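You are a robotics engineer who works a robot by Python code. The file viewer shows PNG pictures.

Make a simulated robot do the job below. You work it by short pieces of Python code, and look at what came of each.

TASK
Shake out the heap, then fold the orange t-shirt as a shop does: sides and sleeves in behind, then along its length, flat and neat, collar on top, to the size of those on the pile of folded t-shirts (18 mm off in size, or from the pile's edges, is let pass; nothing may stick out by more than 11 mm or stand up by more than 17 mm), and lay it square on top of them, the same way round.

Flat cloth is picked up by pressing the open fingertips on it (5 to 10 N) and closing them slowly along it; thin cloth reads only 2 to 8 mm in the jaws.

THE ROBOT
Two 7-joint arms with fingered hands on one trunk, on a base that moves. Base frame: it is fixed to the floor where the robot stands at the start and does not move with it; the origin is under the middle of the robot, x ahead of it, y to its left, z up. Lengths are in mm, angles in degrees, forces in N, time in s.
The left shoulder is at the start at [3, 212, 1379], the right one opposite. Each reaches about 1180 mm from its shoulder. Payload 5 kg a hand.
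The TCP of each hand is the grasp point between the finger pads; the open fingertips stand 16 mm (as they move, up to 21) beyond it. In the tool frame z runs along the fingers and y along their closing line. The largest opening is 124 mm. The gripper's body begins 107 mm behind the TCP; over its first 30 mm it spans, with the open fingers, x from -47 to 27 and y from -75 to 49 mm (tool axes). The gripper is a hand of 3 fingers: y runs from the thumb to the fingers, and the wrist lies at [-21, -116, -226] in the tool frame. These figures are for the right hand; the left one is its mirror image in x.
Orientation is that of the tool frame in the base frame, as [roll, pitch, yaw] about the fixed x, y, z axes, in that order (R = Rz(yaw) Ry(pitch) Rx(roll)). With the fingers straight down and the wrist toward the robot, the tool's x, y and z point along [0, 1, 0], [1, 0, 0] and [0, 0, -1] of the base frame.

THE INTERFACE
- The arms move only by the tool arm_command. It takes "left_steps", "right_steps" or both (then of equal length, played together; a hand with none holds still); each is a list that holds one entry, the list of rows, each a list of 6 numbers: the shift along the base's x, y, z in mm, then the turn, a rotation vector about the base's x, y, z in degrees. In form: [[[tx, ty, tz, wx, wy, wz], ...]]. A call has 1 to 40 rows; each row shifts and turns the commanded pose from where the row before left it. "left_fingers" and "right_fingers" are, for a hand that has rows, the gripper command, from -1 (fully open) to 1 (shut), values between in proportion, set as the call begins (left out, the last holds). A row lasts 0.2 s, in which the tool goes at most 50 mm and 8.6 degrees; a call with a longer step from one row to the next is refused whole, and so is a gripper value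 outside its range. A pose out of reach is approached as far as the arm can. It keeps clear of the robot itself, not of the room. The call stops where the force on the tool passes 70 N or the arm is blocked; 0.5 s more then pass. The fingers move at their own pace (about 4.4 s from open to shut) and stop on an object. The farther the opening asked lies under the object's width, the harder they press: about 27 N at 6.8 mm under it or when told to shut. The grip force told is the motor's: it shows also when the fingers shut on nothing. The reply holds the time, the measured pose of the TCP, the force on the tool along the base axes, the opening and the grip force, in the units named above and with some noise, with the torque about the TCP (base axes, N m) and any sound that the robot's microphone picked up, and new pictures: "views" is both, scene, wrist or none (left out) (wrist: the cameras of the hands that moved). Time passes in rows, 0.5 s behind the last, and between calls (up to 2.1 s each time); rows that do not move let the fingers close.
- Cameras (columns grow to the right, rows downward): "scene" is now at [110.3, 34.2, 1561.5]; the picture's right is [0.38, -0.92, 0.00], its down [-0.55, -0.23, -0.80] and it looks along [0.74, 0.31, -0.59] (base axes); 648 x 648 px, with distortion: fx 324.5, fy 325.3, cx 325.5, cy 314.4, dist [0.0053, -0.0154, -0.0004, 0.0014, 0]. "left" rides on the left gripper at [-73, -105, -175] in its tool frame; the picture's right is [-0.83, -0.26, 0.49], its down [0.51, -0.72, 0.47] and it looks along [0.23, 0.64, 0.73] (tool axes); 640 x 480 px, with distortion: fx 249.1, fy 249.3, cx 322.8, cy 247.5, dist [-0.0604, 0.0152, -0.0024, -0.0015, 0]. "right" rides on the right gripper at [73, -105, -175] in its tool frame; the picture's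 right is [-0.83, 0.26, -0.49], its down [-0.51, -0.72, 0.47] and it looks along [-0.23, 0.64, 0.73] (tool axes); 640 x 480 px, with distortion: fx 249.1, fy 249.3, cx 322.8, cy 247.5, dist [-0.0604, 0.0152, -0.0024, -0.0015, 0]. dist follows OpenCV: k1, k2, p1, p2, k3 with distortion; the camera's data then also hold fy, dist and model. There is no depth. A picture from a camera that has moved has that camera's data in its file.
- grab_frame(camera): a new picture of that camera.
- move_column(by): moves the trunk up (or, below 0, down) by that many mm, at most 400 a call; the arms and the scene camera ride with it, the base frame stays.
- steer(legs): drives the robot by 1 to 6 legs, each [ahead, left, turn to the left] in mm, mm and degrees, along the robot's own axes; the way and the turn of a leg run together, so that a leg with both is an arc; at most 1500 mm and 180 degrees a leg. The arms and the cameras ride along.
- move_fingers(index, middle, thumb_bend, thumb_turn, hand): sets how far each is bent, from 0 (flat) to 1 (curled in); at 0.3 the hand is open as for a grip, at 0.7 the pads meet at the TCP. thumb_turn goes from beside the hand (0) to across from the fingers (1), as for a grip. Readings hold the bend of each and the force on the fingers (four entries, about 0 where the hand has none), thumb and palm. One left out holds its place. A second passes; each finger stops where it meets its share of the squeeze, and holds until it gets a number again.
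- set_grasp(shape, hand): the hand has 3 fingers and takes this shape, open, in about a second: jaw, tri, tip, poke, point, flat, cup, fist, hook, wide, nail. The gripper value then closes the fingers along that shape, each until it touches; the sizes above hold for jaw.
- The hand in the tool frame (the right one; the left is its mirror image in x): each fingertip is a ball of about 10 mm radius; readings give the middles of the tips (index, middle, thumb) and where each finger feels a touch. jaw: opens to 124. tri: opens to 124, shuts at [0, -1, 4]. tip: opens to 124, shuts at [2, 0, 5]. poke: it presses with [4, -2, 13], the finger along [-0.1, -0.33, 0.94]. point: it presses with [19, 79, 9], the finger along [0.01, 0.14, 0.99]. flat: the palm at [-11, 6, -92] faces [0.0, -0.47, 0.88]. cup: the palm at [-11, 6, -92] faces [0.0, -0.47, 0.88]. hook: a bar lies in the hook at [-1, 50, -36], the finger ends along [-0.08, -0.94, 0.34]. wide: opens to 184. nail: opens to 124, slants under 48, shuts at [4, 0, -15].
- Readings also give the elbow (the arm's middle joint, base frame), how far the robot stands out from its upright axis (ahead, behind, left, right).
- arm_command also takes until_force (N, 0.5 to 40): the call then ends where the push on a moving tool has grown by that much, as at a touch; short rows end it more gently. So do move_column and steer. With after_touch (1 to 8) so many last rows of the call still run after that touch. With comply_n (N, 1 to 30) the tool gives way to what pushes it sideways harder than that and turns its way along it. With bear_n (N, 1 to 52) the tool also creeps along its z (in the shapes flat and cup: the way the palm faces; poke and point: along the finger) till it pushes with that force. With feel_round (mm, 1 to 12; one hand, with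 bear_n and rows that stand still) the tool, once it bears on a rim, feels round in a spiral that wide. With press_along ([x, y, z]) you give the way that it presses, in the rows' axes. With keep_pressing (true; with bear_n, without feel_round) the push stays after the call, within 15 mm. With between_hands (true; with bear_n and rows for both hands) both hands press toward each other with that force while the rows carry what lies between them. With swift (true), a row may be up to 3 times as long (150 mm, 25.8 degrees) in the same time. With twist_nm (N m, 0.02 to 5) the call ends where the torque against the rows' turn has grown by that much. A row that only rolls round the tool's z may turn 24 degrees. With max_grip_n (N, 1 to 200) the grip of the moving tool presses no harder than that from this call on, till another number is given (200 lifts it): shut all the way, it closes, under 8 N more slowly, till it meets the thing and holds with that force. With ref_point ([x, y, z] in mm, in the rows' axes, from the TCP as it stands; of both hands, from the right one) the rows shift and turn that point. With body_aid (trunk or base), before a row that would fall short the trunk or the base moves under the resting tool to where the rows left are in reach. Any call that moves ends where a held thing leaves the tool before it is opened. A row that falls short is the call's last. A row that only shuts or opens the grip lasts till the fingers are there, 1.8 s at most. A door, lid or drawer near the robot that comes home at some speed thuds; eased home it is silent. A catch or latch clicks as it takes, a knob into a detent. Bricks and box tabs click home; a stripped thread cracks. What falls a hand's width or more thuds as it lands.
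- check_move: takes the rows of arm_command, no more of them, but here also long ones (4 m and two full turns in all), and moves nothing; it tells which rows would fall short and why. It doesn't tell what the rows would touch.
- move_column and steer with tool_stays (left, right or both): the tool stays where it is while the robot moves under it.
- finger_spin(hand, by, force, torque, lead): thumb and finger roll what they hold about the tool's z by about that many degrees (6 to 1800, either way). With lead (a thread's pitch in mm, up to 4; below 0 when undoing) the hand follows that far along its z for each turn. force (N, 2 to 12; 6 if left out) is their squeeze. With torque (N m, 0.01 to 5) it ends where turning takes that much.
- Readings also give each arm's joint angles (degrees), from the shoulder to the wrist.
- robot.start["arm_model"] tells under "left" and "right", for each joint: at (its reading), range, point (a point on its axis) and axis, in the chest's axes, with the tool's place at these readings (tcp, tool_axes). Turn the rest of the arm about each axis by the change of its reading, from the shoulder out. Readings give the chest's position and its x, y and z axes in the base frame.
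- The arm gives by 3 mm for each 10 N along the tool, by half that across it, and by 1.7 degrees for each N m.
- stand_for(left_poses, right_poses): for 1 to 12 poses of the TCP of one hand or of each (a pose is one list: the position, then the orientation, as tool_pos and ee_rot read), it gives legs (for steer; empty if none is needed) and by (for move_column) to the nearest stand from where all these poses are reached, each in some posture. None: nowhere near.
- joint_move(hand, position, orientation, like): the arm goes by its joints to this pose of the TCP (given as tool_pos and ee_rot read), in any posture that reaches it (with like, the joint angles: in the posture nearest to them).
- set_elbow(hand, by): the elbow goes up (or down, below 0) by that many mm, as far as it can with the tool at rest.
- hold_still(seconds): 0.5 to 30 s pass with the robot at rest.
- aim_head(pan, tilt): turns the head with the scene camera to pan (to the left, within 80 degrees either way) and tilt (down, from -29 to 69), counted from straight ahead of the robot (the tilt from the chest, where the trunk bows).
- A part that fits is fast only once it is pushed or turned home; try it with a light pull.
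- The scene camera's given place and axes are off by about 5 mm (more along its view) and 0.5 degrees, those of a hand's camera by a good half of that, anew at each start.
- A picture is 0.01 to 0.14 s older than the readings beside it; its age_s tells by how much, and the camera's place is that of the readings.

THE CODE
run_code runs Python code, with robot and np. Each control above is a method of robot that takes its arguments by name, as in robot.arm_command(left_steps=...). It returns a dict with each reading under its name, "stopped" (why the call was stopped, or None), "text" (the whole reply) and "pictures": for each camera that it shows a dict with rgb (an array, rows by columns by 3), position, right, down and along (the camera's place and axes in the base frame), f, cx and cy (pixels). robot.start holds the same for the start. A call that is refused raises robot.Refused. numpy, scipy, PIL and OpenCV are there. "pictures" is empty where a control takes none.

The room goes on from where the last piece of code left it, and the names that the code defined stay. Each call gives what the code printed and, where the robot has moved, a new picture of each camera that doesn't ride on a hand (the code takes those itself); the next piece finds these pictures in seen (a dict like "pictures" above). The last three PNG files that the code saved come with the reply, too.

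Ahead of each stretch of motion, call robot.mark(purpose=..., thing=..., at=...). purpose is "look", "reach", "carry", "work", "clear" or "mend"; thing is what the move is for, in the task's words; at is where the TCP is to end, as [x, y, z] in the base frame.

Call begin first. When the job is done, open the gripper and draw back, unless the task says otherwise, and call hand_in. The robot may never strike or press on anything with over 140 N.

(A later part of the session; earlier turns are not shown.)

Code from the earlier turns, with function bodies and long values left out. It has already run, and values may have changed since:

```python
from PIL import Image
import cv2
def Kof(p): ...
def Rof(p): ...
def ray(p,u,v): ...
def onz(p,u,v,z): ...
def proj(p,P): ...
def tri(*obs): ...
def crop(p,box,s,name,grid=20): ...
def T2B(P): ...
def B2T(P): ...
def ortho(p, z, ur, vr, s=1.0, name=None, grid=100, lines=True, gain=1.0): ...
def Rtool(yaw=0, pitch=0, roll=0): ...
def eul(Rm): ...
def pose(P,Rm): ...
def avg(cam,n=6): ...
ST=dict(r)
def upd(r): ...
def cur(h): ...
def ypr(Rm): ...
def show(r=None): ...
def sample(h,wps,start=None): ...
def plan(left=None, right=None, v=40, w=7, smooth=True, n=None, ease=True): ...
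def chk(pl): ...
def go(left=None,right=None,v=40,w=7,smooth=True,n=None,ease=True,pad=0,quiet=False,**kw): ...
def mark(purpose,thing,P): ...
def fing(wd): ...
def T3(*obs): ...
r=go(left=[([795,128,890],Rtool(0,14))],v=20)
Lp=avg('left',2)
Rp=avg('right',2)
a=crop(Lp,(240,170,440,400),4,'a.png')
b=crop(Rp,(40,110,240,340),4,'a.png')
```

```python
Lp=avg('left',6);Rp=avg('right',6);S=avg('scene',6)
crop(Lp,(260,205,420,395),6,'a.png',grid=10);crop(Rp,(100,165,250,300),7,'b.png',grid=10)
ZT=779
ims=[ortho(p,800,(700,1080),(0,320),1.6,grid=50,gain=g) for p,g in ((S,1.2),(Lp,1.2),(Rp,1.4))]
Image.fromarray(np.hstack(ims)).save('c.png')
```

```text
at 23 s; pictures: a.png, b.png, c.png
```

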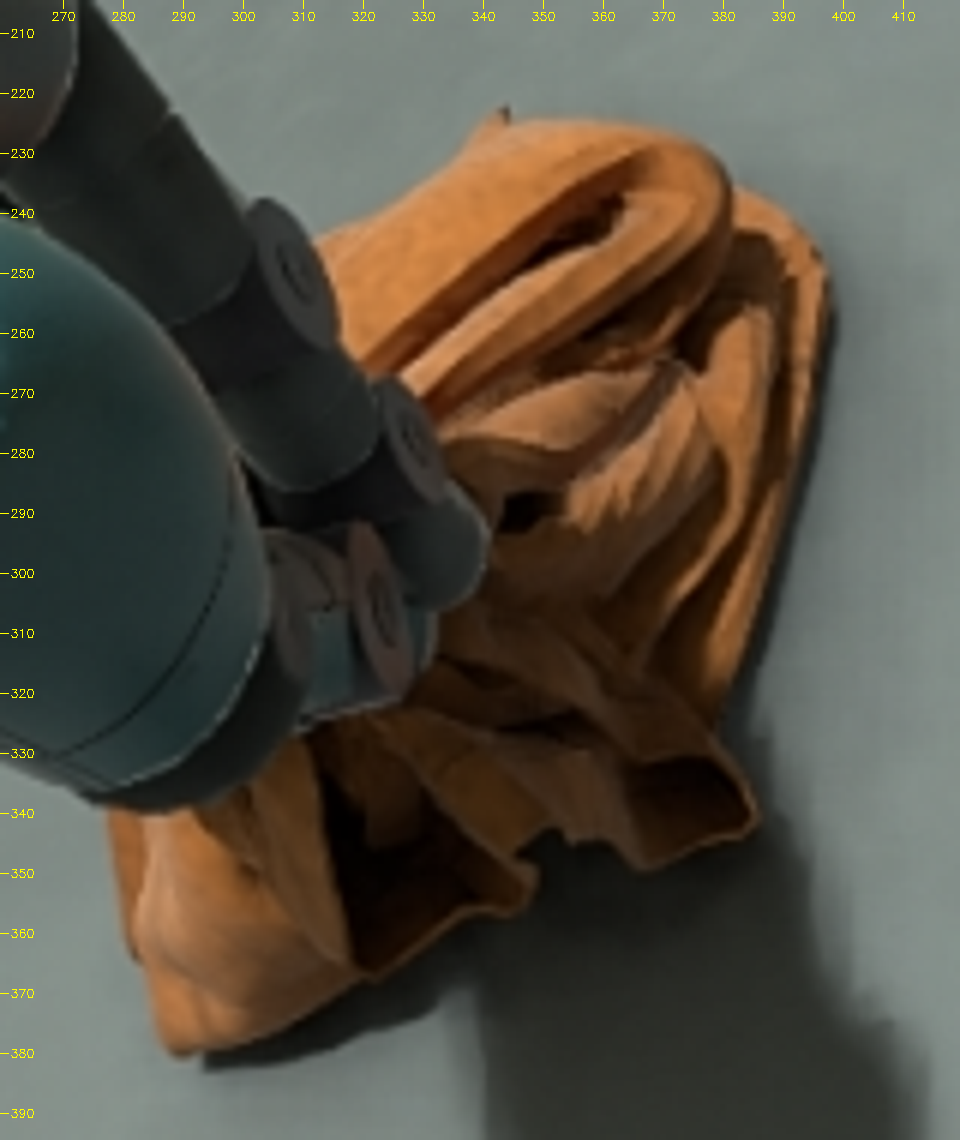

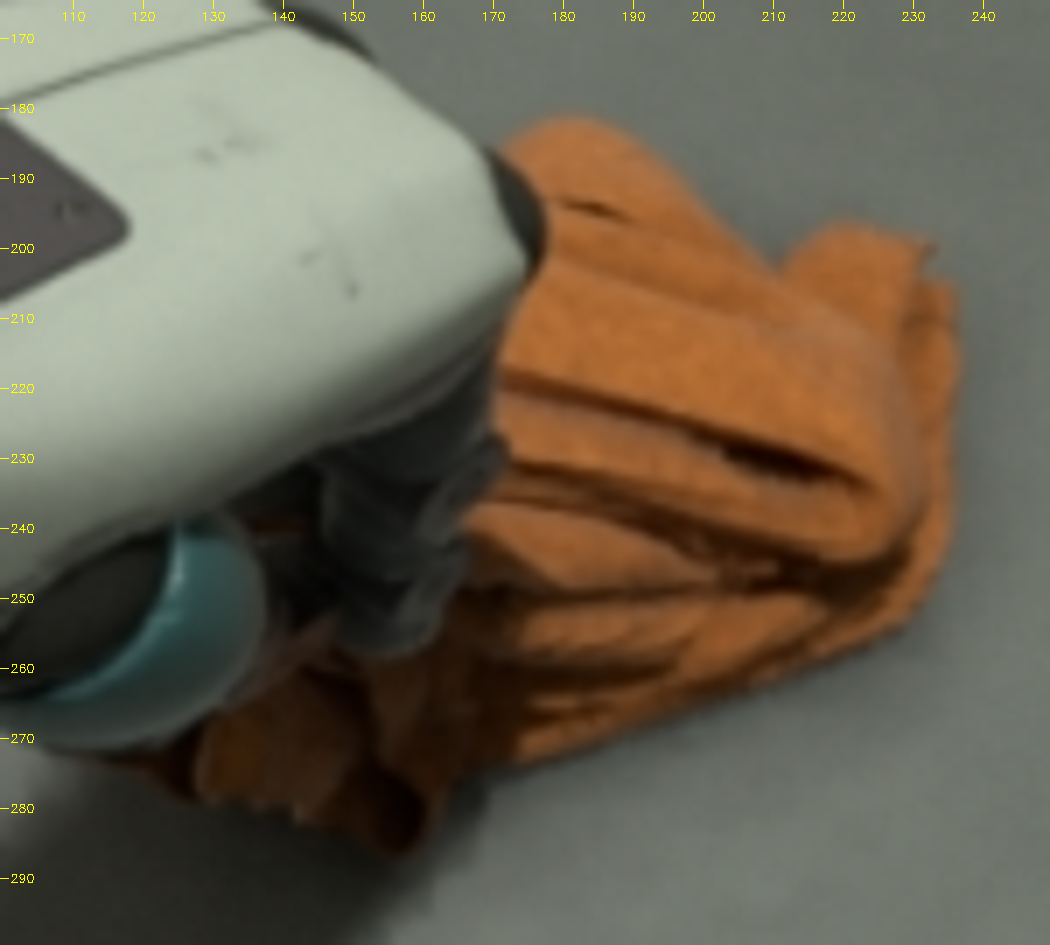

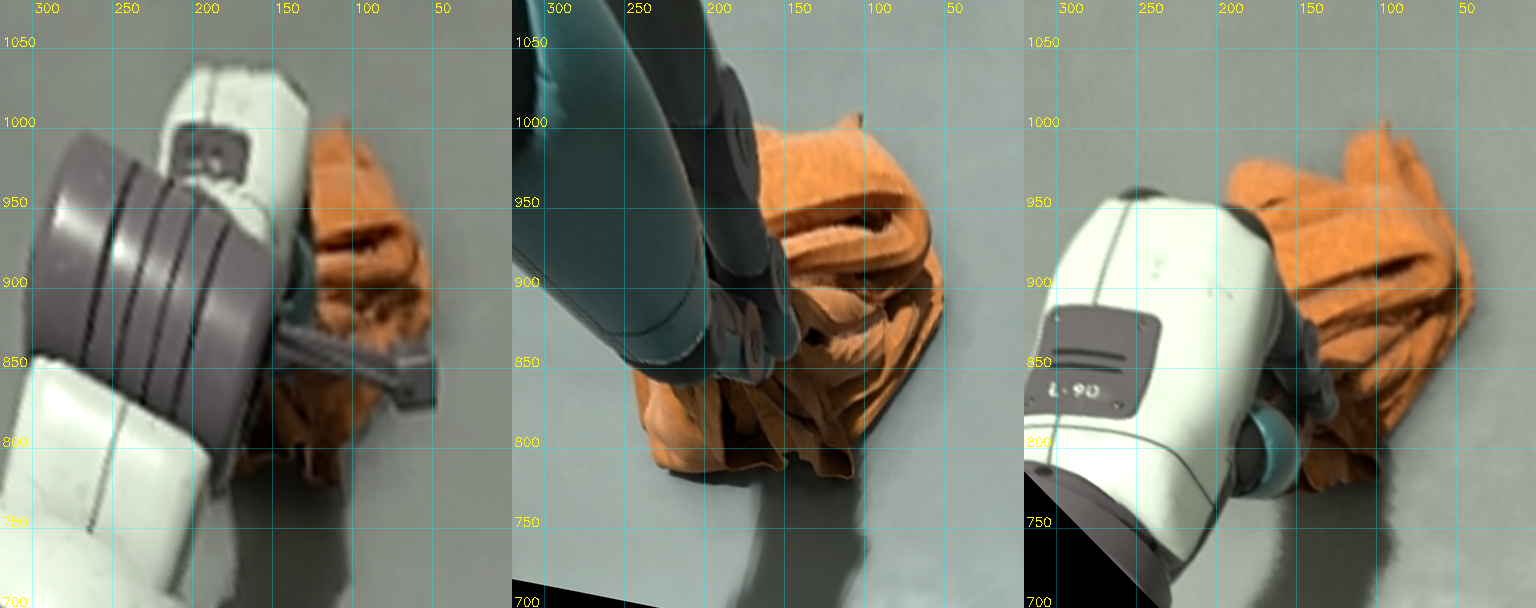

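```python
mark('mend','hem of the orange t-shirt',[865,185,815])
r=go(left=[([850,190,905],Rtool(10,0))],left_fingers=fing(90),n=8,pad=2)
Lp=avg('left',4);Rp=avg('right',4)
a=crop(Lp,(240,170,460,420),4,'a.png');b=crop(Rp,(30,90,250,340),4,'a.png');Image.fromarray(np.hstack([a,b])).save('a.png')
ims=[ortho(p,820,(700,1080),(0,320),1.8,grid=50,gain=g) for p,g in ((Lp,1.2),(Rp,1.4))]
Image.fromarray(np.hstack(ims)).save('c.png');print(ST['left_fingertips'])
```

```text
stopped: None
left P [849.5 189.9 905.2] ypr [10.1  0.3 -0.2] F [ 0.2 -0.4  0. ] w 89.9 g 0.0 elbow [340. 330. 973.] q [ 33.  13. -19.  95.   3. -82.  29.]
right P [ 760.4  -67.1 1039.9] ypr [-0.   0.2 -0. ] F [0.  0.  0.2] w 123.7 g 0.0 elbow [ 399. -400. 1068.] q [ 46.  29. -41. 114.  24. -95.  47.]
t 25.7 base [97. 24.] -0.3 out [840.0, 260.0, 390.0, 520.0] chest [  83.   24. 1382.]
[[-9.0, 54.4, 5.0], [15.7, 54.6, 4.8], [0.0, -55.8, 4.2]]
at 26 s; pictures: scene, a.png, c.png
```

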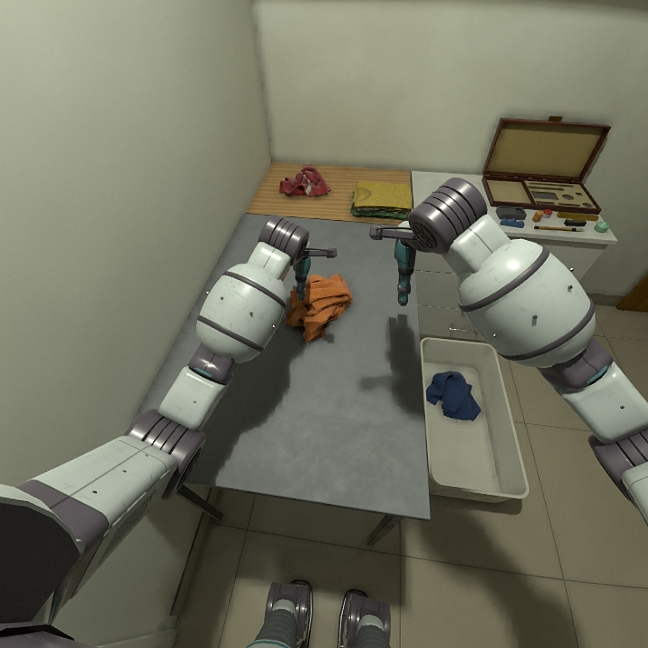

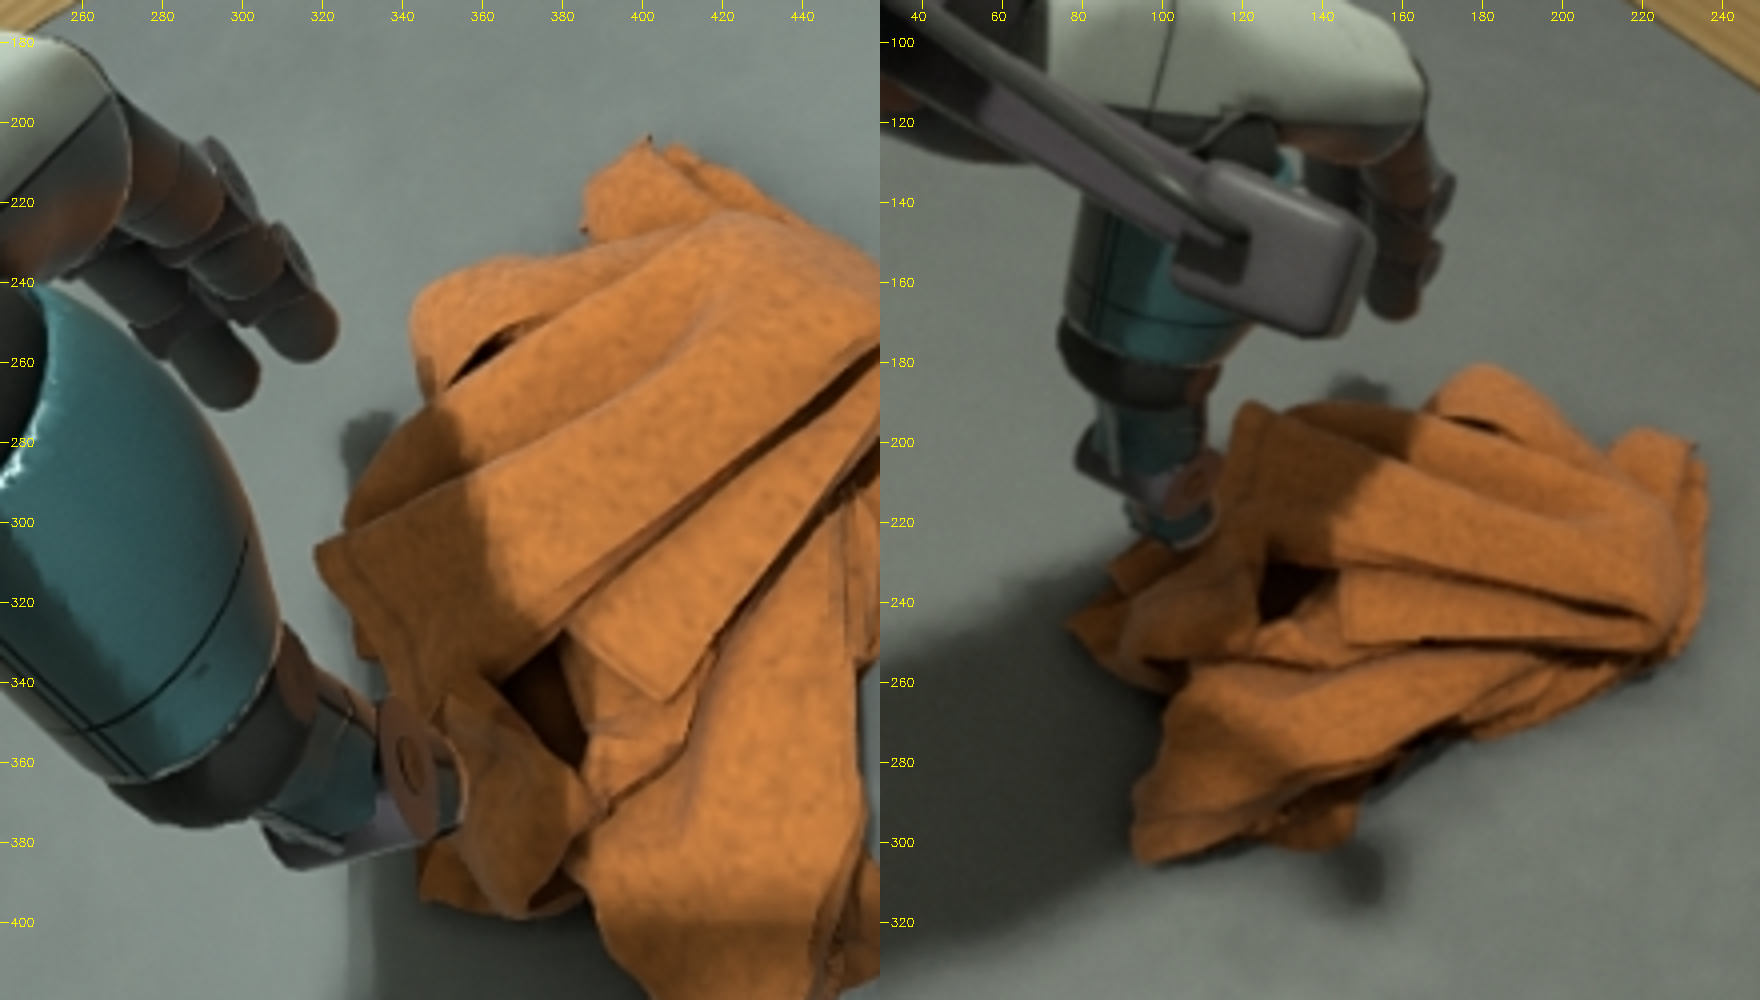

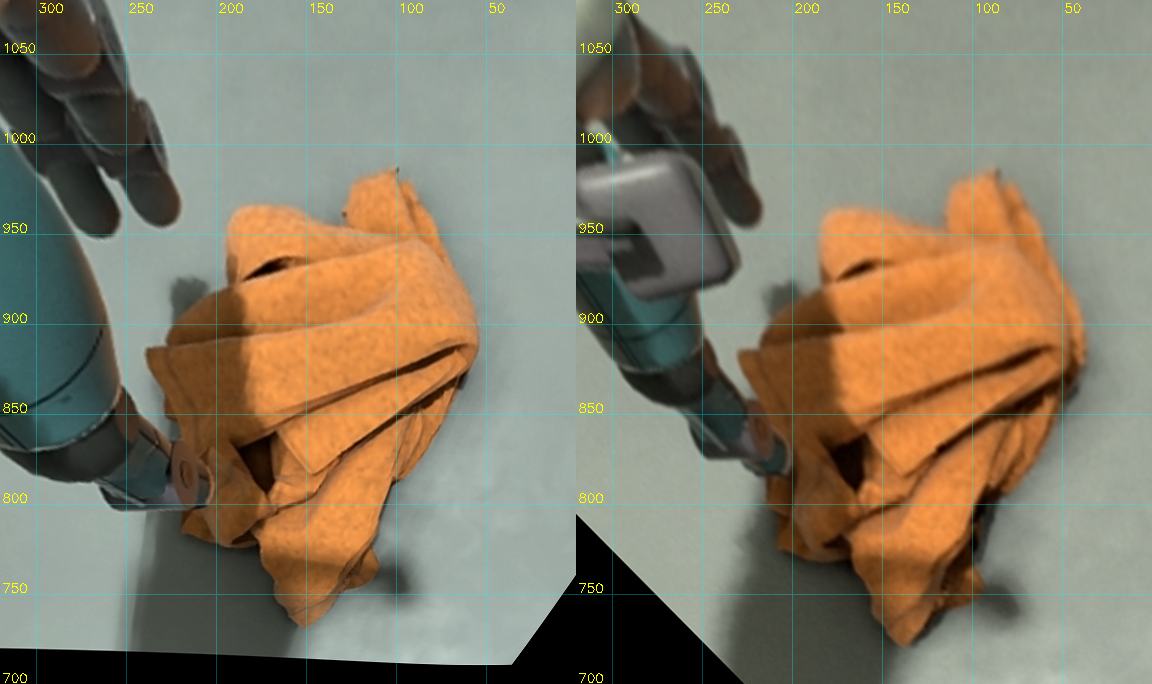

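```python
print(T3((Lp,318,306),(Rp,121,190)),T3((Lp,406,344),(Rp,145,249)))
go(left=[([864,200,850],Rtool(10,0))],left_fingers=fing(72),v=20,quiet=True)
r=robot.arm_command(left_steps=[[[0,0,-4,0,0,0]]*14],until_force=5);show(r)
r=robot.arm_command(left_steps=[[[0]*6]*14],left_fingers=1);show(r)
print(ST['left_finger forces'],ST['left_fingertips'])
mark('work','shake out the orange t-shirt',[740,160,1420])
r=go(left=[([860,195,1010],Rtool(5,10))],v=30)
Lp=avg('left',2);Rp=avg('right',2);Image.fromarray(np.hstack([Lp['rgb'],Rp['rgb']])).save('a.png')
```

```text
(array([914.8, 265.3, 763.9]), [3.2, 3.2]) (array([821.9, 147.8, 803.5]), [1.5, 1.5])
stopped: stopped in row 14 (left hand): the force on the tool changed by as much as was asked; the commanded pose now lies on the row's line, as far along as the tool got
left P [864.9 199.9 805.2] ypr [10.1 -0.1 -0.2] F [-0.1  0.2  1.8] w 72.4 g 0.0 elbow [327. 323. 964.] q [ 31.  12. -19.  84.   2. -70.  29.]
right P [ 760.5  -66.9 1039.5] ypr [-0.   0.1 -0. ] F [ 0.2 -0.2  0.1] w 123.7 g 0.1 elbow [ 399. -400. 1068.] q [ 46.  29. -41. 114.  24. -95.  47.]
t 30.4 base [97. 24.] -0.3 out [850.0, 260.0, 380.0, 520.0] chest [  83.   24. 1382.]
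stopped: None
left P [865.1 201.  805.4] ypr [10.2  0.  -0.2] F [ 0.3 -0.3  1.3] w 0.0 g 27.3 elbow [326. 323. 964.] q [ 31.  12. -19.  84.   2. -70.  29.]
right P [ 760.3  -67.  1039.5] ypr [-0.   0.1 -0. ] F [0.  0.1 0. ] w 123.7 g 0.2 elbow [ 399. -400. 1068.] q [ 46.  29. -41. 114.  24. -95.  47.]
t 37.1 base [97. 24.] -0.3 out [820.0, 260.0, 380.0, 520.0] chest [  83.   24. 1382.]
[0.1, 0.0, 0.0, 0.0, 0.0, 0.0] [[-8.9, 2.9, 4.7], [15.3, 4.8, 5.0], [1.5, -18.6, 3.8]]
stopped: None
left P [ 859.1  194.5 1009.8] ypr [5.1 9.7 0.1] F [ 0.5 -0.5 -0.3] w 0.0 g 27.3 elbow [354. 350. 987.] q [ 35.  15. -18. 104.   5. -83.  25.]
right P [ 760.5  -66.9 1039.5] ypr [-0.   0.1 -0. ] F [0.  0.  0.1] w 123.7 g 0.1 elbow [ 399. -400. 1068.] q [ 46.  29. -41. 114.  24. -95.  47.]
t 39.9 base [97. 24.] -0.3 out [810.0, 260.0, 410.0, 520.0] chest [  83.   24. 1382.]
at 40 s; pictures: scene, a.png
```

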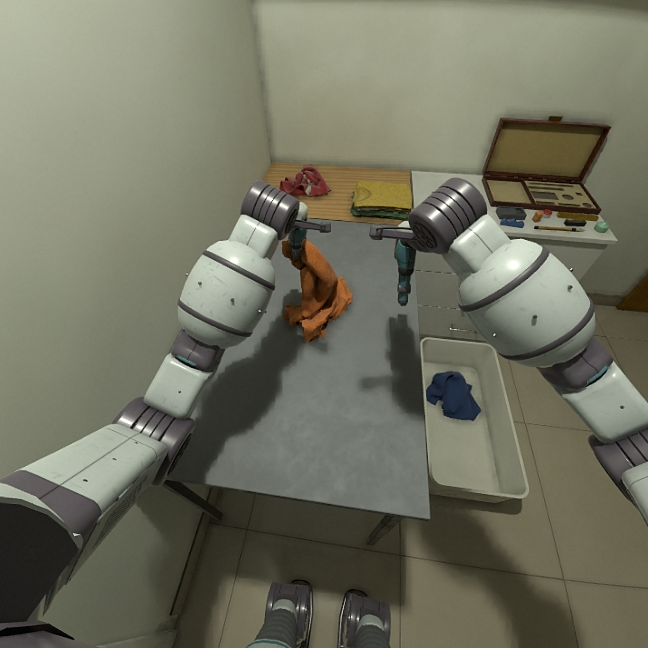

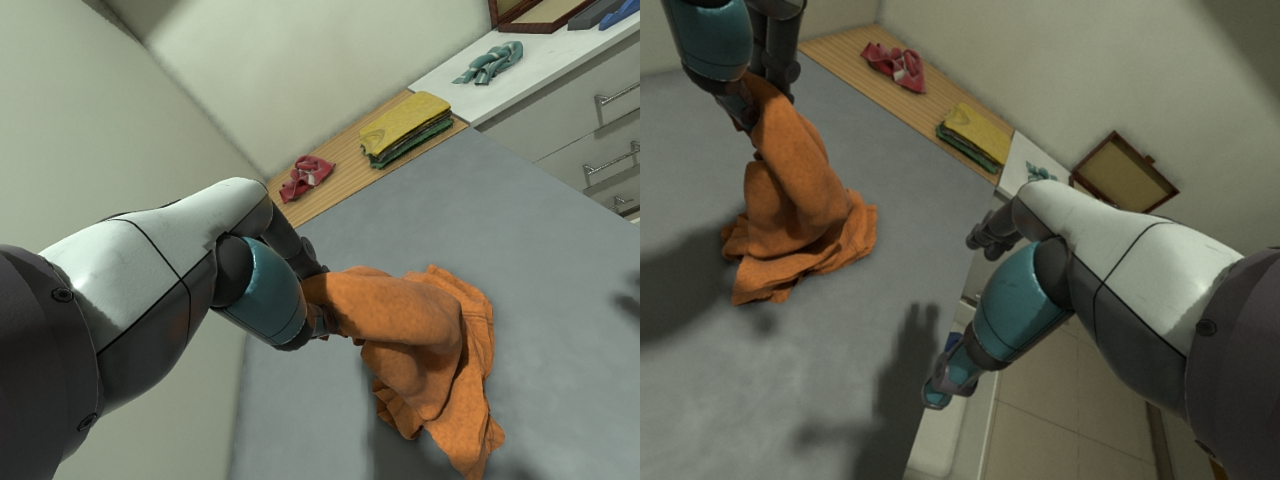

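```python
lw=[([840,190,1200],Rtool(-5,25)),([780,180,1430],Rtool(-15,50))]
c=chk(plan(lw))
if 'every row is in reach' in c['text']:
    r=go(lw,v=45)
    r=robot.aim_head(pan=5,tilt=32);upd(r)
    Rp=avg('right',2);Lp=avg('left',2);Image.fromarray(np.hstack([Lp['rgb'],Rp['rgb']])).save('a.png')
```

```text
every row is in reach
left fingertips at the last pose, as now bent (base frame): [[700.0, 391.0, 1430.0], [701.0, 417.0, 1432.0], [684.0, 401.0, 1413.0]]
stopped: None
left P [ 780.6  180.2 1431. ] ypr [-15.7  50.    0.8] F [ 0.1 -0.7 -0.5] w 0.0 g 27.1 elbow [ 440.  395. 1078.] q [ 50.  20.  -7. 130.  24. -79.  15.]
right P [ 760.6  -66.9 1039.4] ypr [-0.   0.1 -0. ] F [-0.1  0.1  0.1] w 123.7 g 0.0 elbow [ 399. -400. 1068.] q [ 46.  29. -41. 114.  24. -95.  47.]
t 43.7 base [97. 24.] -0.3 out [750.0, 260.0, 450.0, 520.0] chest [  83.   24. 1382.]
at 46 s; pictures: scene, a.png
```

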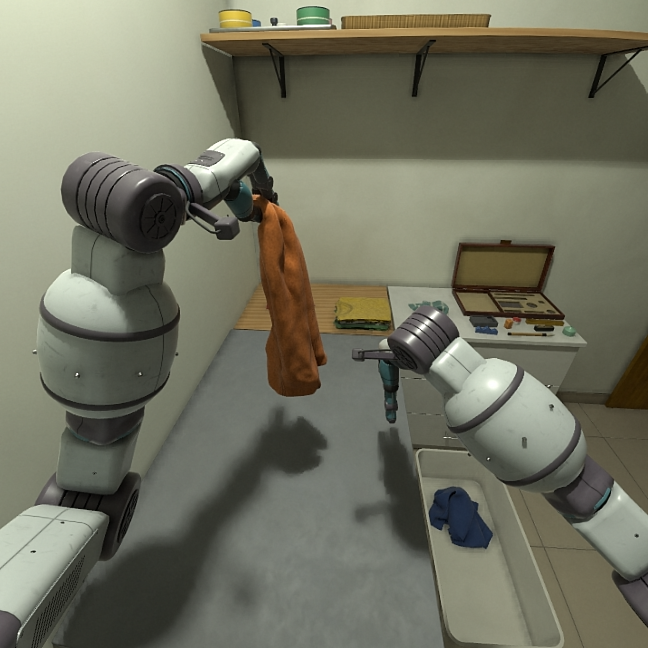

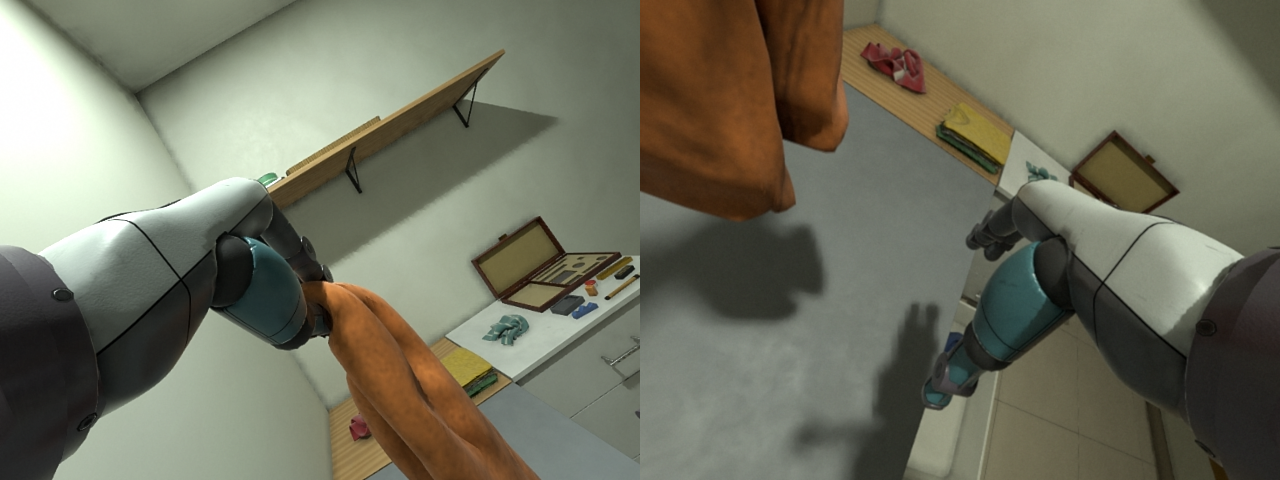

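```python
Sa=avg('scene',4)
rows=[]
for i in range(3): rows+=[[0,0,90,0,0,0],[0]*6,[0,0,-90,0,0,0],[0]*6]
r=robot.arm_command(left_steps=[rows+[[0]*6]*3],swift=True);show(r)
S=avg('scene',4);Rp=avg('right',2)
a=crop(Sa,(220,170,360,420),4,'a.png');b=crop(S,(220,170,360,420),4,'a.png');Image.fromarray(np.hstack([a,b])).save('a.png')
Image.fromarray(Rp['rgb']).save('b.png')
```

```text
stopped: None
left P [ 780.2  180.5 1430.9] ypr [-15.7  50.3   0.9] F [ 0.3 -0.8 -0.5] w 0.0 g 26.8 elbow [ 439.  397. 1077.] q [ 50.  20.  -7. 130.  24. -79.  15.]
right P [ 760.4  -66.9 1039.4] ypr [-0.   0.1 -0. ] F [ 0.2 -0.1  0.2] w 123.7 g 0.2 elbow [ 399. -400. 1068.] q [ 46.  29. -41. 114.  24. -95.  47.]
t 49.1 base [97. 24.] -0.3 out [750.0, 260.0, 450.0, 520.0] chest [  83.   24. 1382.]
at 50 s; pictures: scene, a.png, b.png
```

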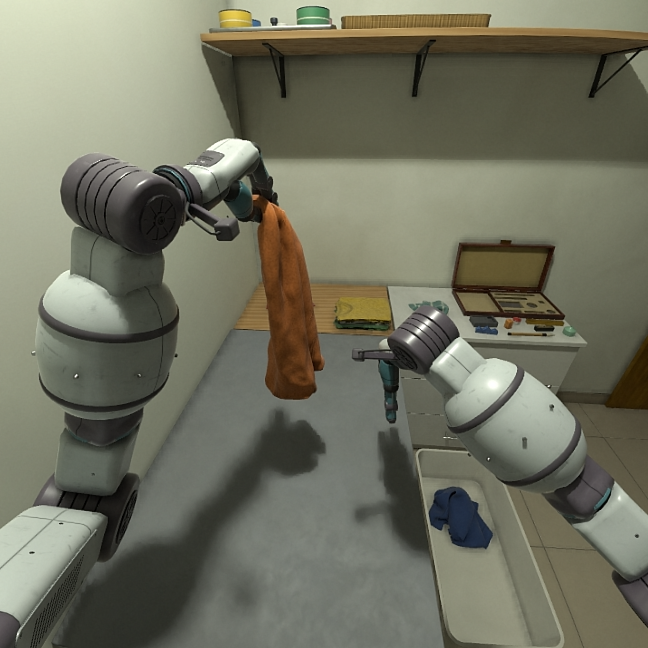

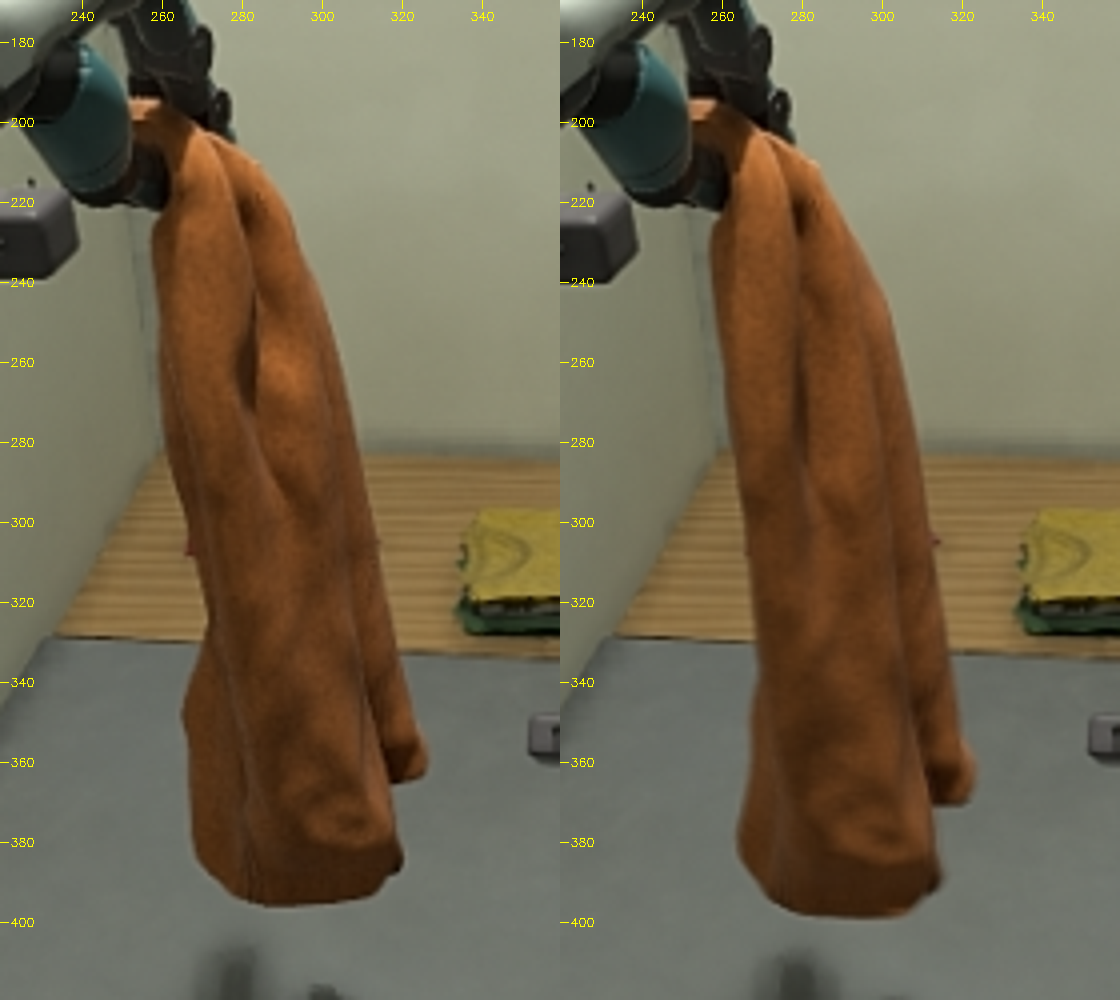

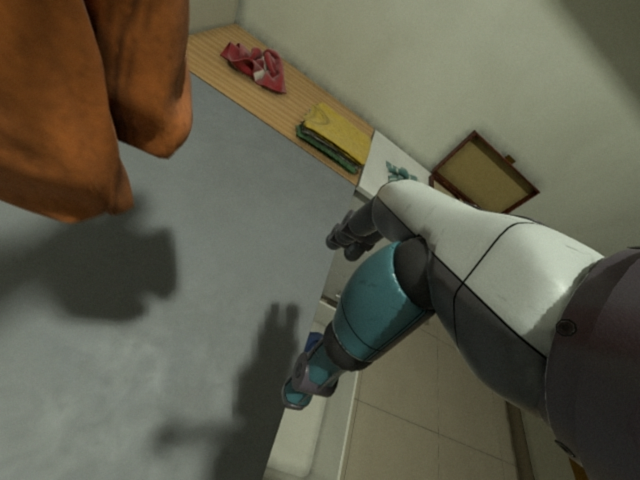

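```python
lw=[([760,110,1440],Rtool(-85,40))];rw=[([760,-120,1030],Rtool(0,0,70))]
c=chk(plan(lw,rw))
if 'every row is in reach' in c['text']:
    mark('reach','lower end of the orange t-shirt',rw[0][0])
    r=go(lw,rw,right_fingers=fing(80),pad=3)
    S=avg('scene',4);Rp=avg('right',2)
    crop(S,(250,150,430,430),4,'a.png');Image.fromarray(Rp['rgb']).resize((1280,960),Image.BICUBIC).save('b.png')
```

```text
every row is in reach
left fingertips at the last pose, as now bent (base frame): [[689.0, 316.0, 1438.0], [713.0, 325.0, 1440.0], [692.0, 337.0, 1426.0]]
right fingertips at the last pose, as now bent (base frame): [[827.0, 135.0, 1037.0], [831.0, 128.0, 1013.0], [692.0, 89.0, 1029.0]]
stopped: None
left P [ 760.3  109.9 1439.3] ypr [-84.7  40.   -0.3] F [ 0.4 -0.8 -0.9] w 0.0 g 27.1 elbow [ 508.  394. 1177.] q [ 65.  20.  -7.  93.  99. -91. -29.]
right P [ 759.9 -118.7 1030.7] ypr [ 0.   0.2 70.2] F [ 0.2 -0.2  0.2] w 82.1 g 0.1 elbow [ 222. -412.  973.] q [ 18.  28.  -7. 102.  82. -52.  28.]
t 55.5 base [97. 24.] -0.3 out [750.0, 260.0, 450.0, 520.0] chest [  83.   24. 1382.]
at 56 s; pictures: scene, a.png, b.png
```

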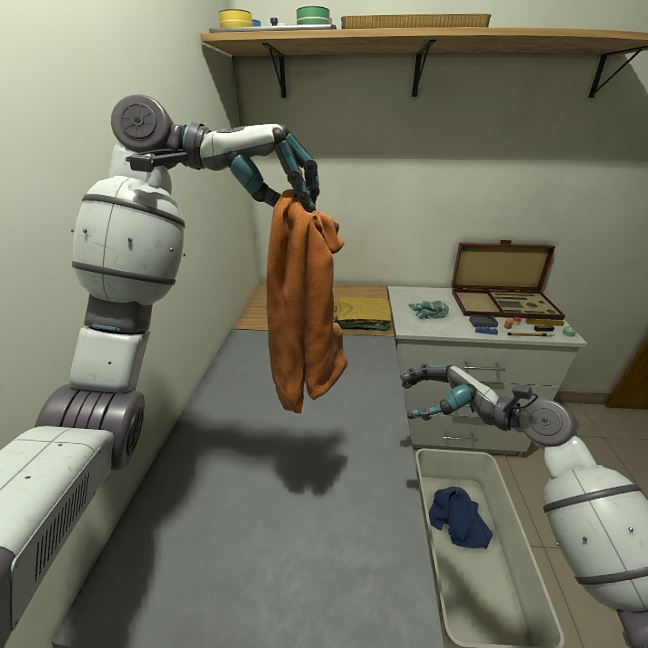

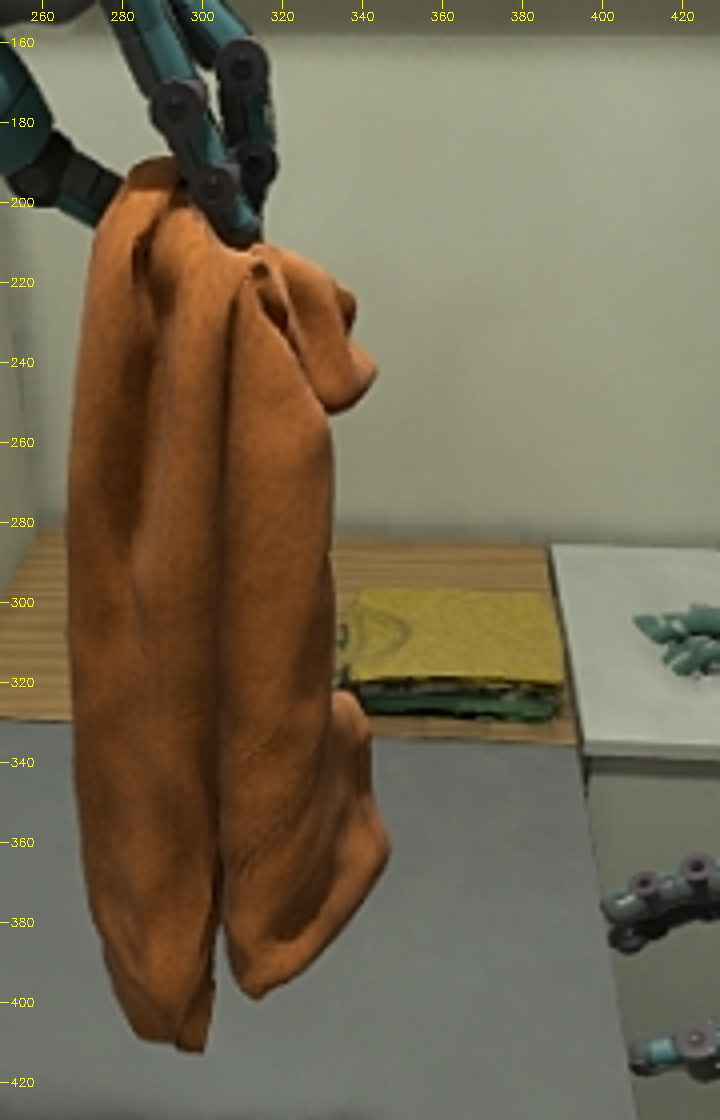

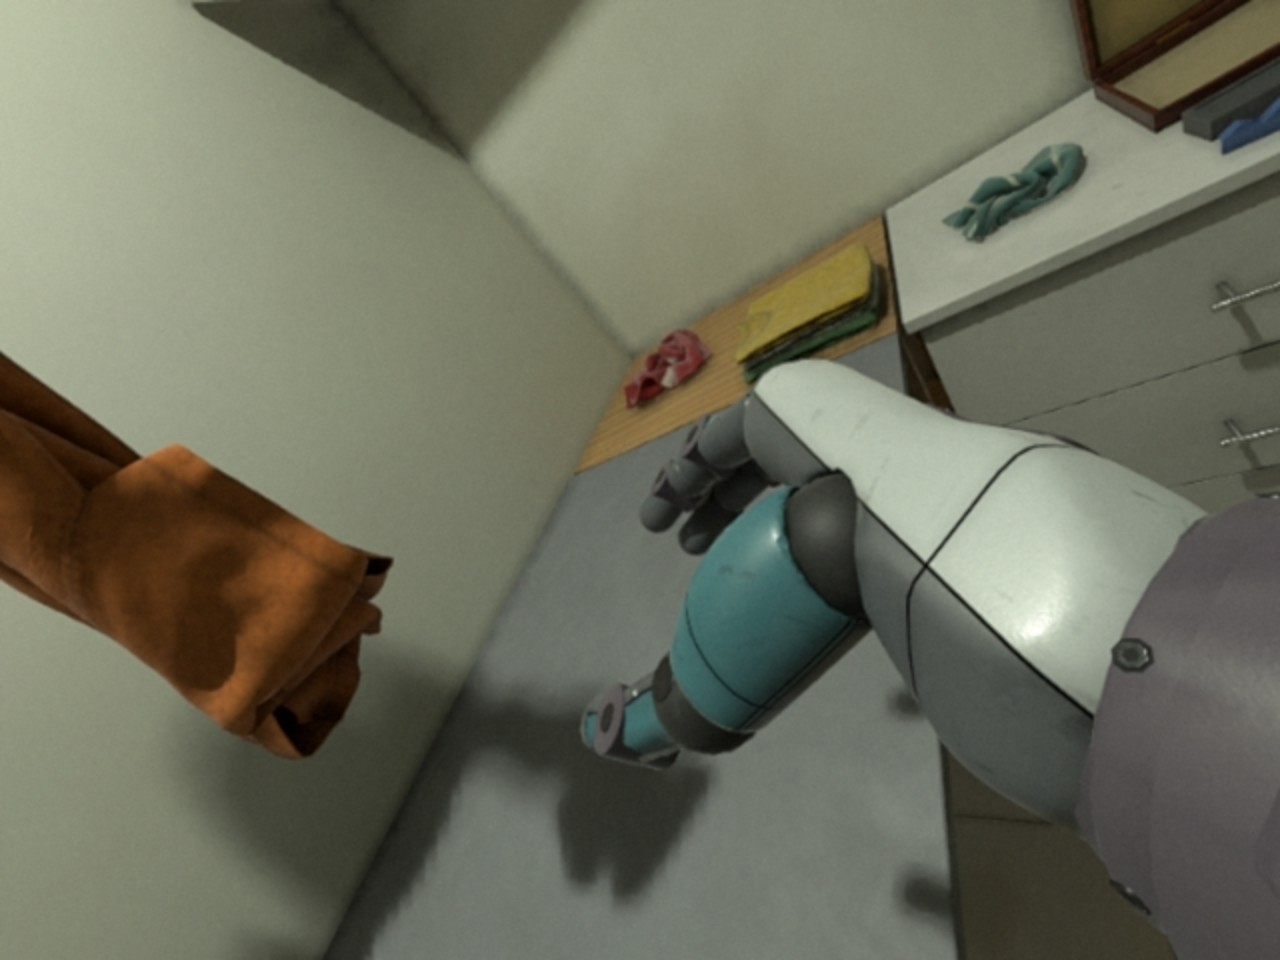

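```python
def virt(p,target,half=150,N=800,gain=1.0,gamma=1.0,name=None,up=(0,0,1),grid=100):
    o=np.array(p['position'],float);t=T2B(target);a=t-o;D=np.linalg.norm(a);a/=D
    rt=np.cross(a,T2B(up));rt/=np.linalg.norm(rt);dn=np.cross(a,rt);f=N/2*D/half
    X,Y=np.meshgrid(np.arange(N),np.arange(N))
    P=o+D*(a+((X.ravel()-N/2)/f)[:,None]*rt+((Y.ravel()-N/2)/f)[:,None]*dn)
    uv=proj(p,P).astype(np.float32)
    im=cv2.remap(p['rgb'],uv[:,0].reshape(N,N),uv[:,1].reshape(N,N),cv2.INTER_CUBIC)
    im=(np.clip(im/255.*gain,0,1)**gamma*255).astype(np.uint8)
    q=dict(position=o,right=rt,down=dn,along=a,f=f,fy=f,cx=N/2,cy=N/2,dist=np.zeros(5),rgb=im.copy())
    if grid:
        for x in range(grid,N,grid):
            cv2.line(im,(x,0),(x,8),(255,255,0),1);cv2.putText(im,str(x),(x-12,20),0,.4,(255,255,0),1)
            cv2.line(im,(0,x),(8,x),(255,255,0),1);cv2.putText(im,str(x),(10,x+4),0,.4,(255,255,0),1)
    q['im']=im
    if name: Image.fromarray(im).save(name)
    return q
def side(*qs,name='a.png'): Image.fromarray(np.hstack([q['im'] if isinstance(q,dict) else q for q in qs])).save(name)
S=avg('scene',8);Rp=avg('right',8);Lp=avg('left',4)
VS=virt(S,[770,70,1060],170,gain=1.3,gamma=.75);VR=virt(Rp,[770,70,1060],170,gain=1.5,gamma=.7);side(VS,VR)
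Image.fromarray(Lp['rgb']).save('b.png')
```

```text
at 56 s; pictures: a.png, b.png
```

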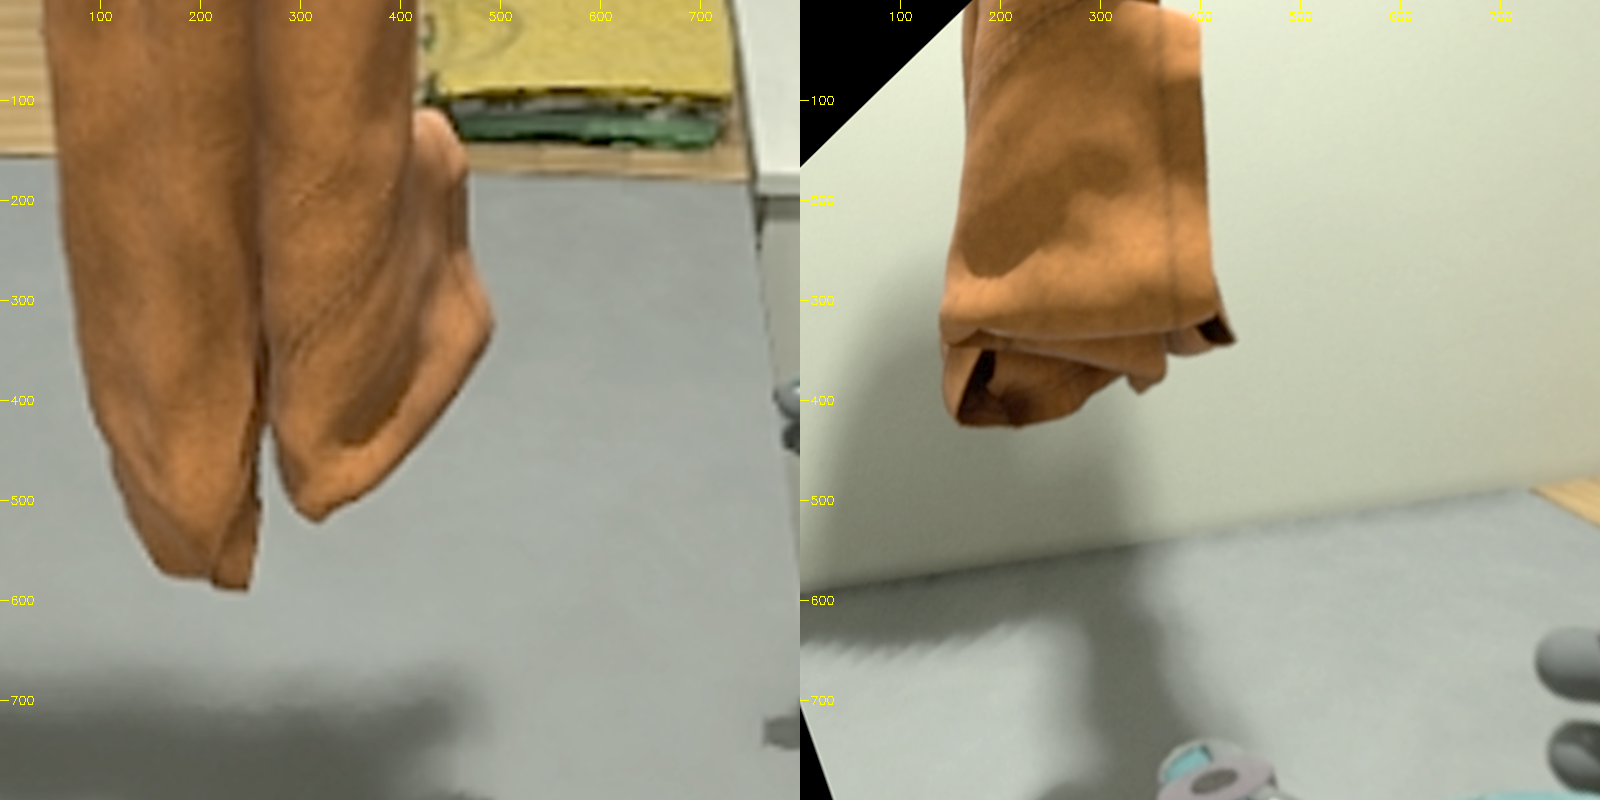

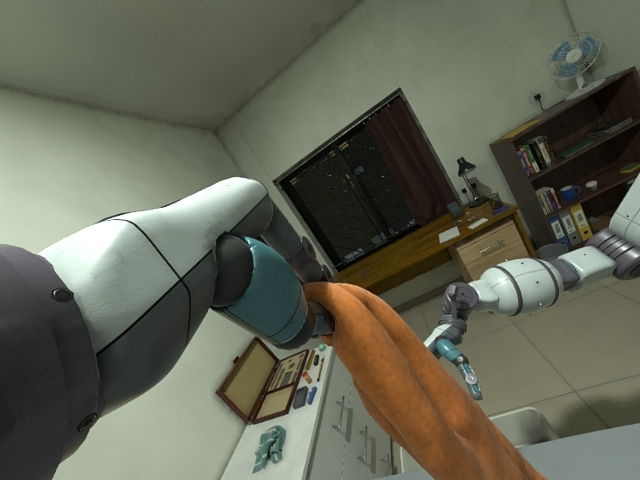

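```python
print('shoulder',T3((VS,318,520),(VR,148,343)))
print('sleeve tip',T3((VS,492,325),(VR,418,315)))
print('sleeve under',T3((VS,440,110),(VR,395,14)))
print('low',T3((VS,248,588),(VR,160,425)))
```

```text
shoulder (array([ 670.9,   93.9, 1087.5]), [0.8, 0.8])
sleeve tip (array([ 765.5,   32.7, 1104.7]), [2.3, 2.3])
sleeve under (array([ 763.5,   55.3, 1209.5]), [1.0, 1.0])
low (array([ 674.3,  123.2, 1043.5]), [0.5, 0.5])
at 56 s; pictures: none, as the robot has not moved
```

```python
lw=[([730,120,1440],Rtool(-108,40))];rw=[([735,-40,1115],Rtool(28,0,80))]
c=chk(plan(lw,rw))
if 'every row is in reach' in c['text']:
    mark('reach','sleeve of the orange t-shirt',[680,90,1115])
    r=go(lw,rw,v=20,w=4,right_fingers=fing(60),pad=4)
    S=avg('scene',6);Rp=avg('right',6)
    VS=virt(S,[700,50,1120],170,gain=1.3,gamma=.75);VR=virt(Rp,[700,50,1120],170,gain=1.5,gamma=.7);side(VS,VR)
```

```text
every row is in reach
left fingertips at the last pose, as now bent (base frame): [[654.0, 320.0, 1439.0], [679.0, 320.0, 1440.0], [663.0, 339.0, 1426.0]]
right fingertips at the last pose, as now bent (base frame): [[745.0, 215.0, 1121.0], [748.0, 213.0, 1098.0], [676.0, 142.0, 1114.0]]
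stopped: None
left P [ 729.6  119.6 1439.8] ypr [-108.5   39.7    0.5] F [ 0.5 -0.6 -1. ] w 0.0 g 26.7 elbow [ 524.  399. 1218.] q [  71.   21.  -14.   82.  119. -101.  -41.]
right P [ 734.1  -39.9 1114.1] ypr [27.8 -0.1 79.6] F [ 0.2 -0.3 -0.1] w 59.5 g 0.2 elbow [ 324. -376.  998.] q [ 32.  24. -13.  92. 102. -72.  20.]
t 58.2 base [97. 24.] -0.3 out [780.0, 260.0, 460.0, 480.0] chest [  83.   24. 1382.]
at 59 s; pictures: scene, a.png
```

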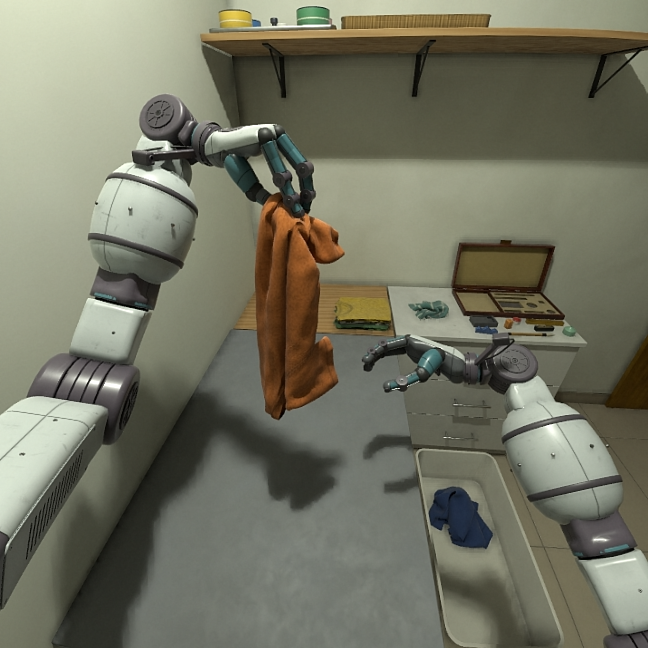

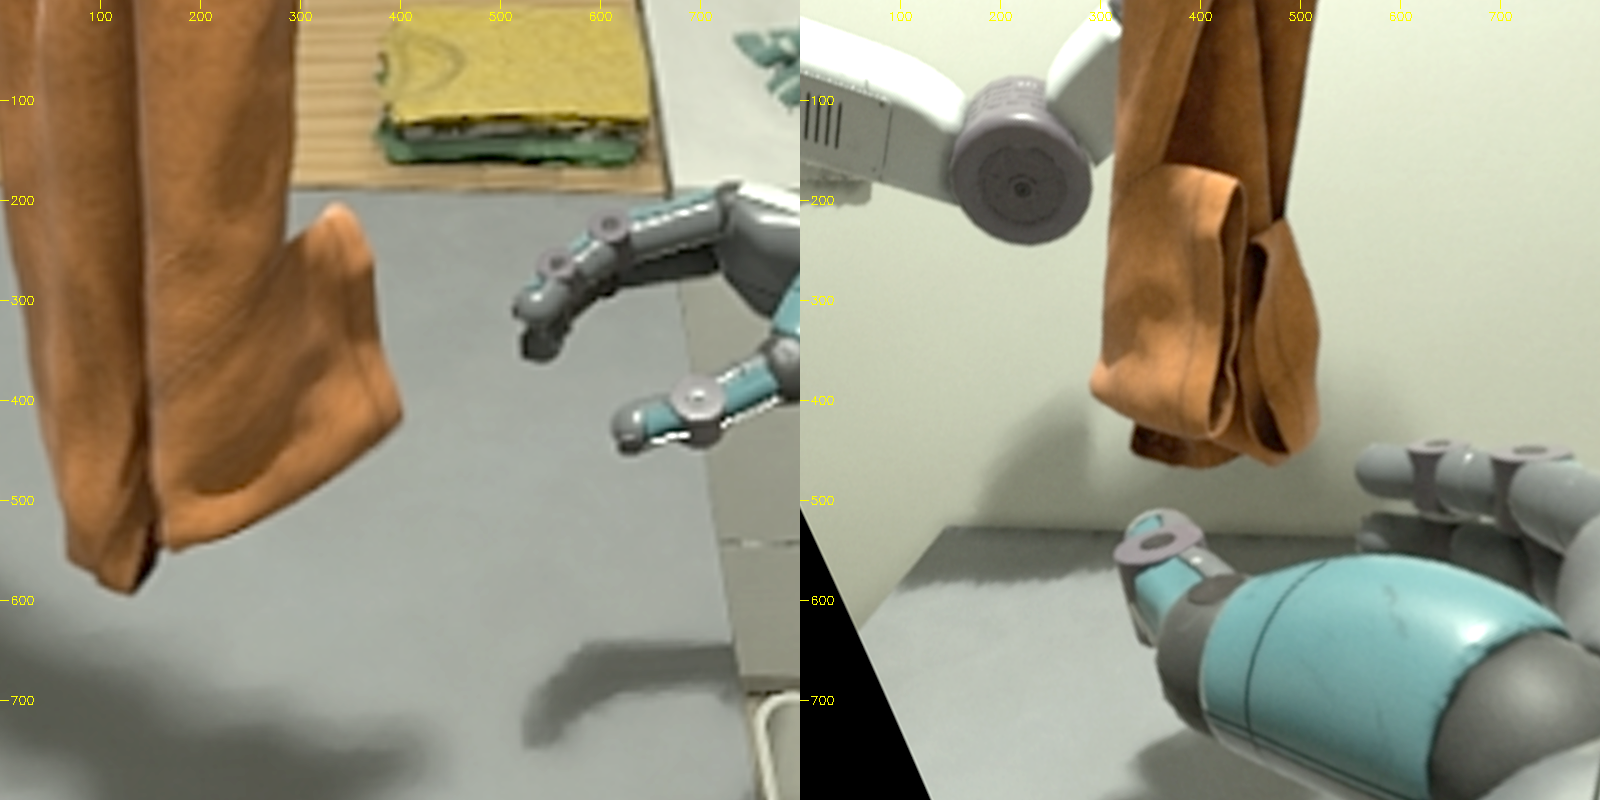

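```python
print('shoulder',T3((VS,168,550),(VR,292,385)))
print('sleeve tip',T3((VS,402,415),(VR,420,437)))
print('sleeve under',T3((VS,340,205),(VR,438,175)))
o,d=ray(VR,485,463)
for D in (330,360,390,420):print(D,B2T(o+d*D).round())
```

```text
shoulder (array([ 633.4,  141.8, 1095.8]), [0.1, 0.1])
sleeve tip (array([ 708.5,   49.5, 1103.3]), [0.2, 0.2])
sleeve under (array([ 714.4,   74.1, 1210.5]), [0.0, 0.0])
330 [ 739.   71. 1082.]
360 [ 741.   98. 1070.]
390 [ 743.  126. 1058.]
420 [ 745.  153. 1046.]
at 59 s; pictures: none, as the robot has not moved
```

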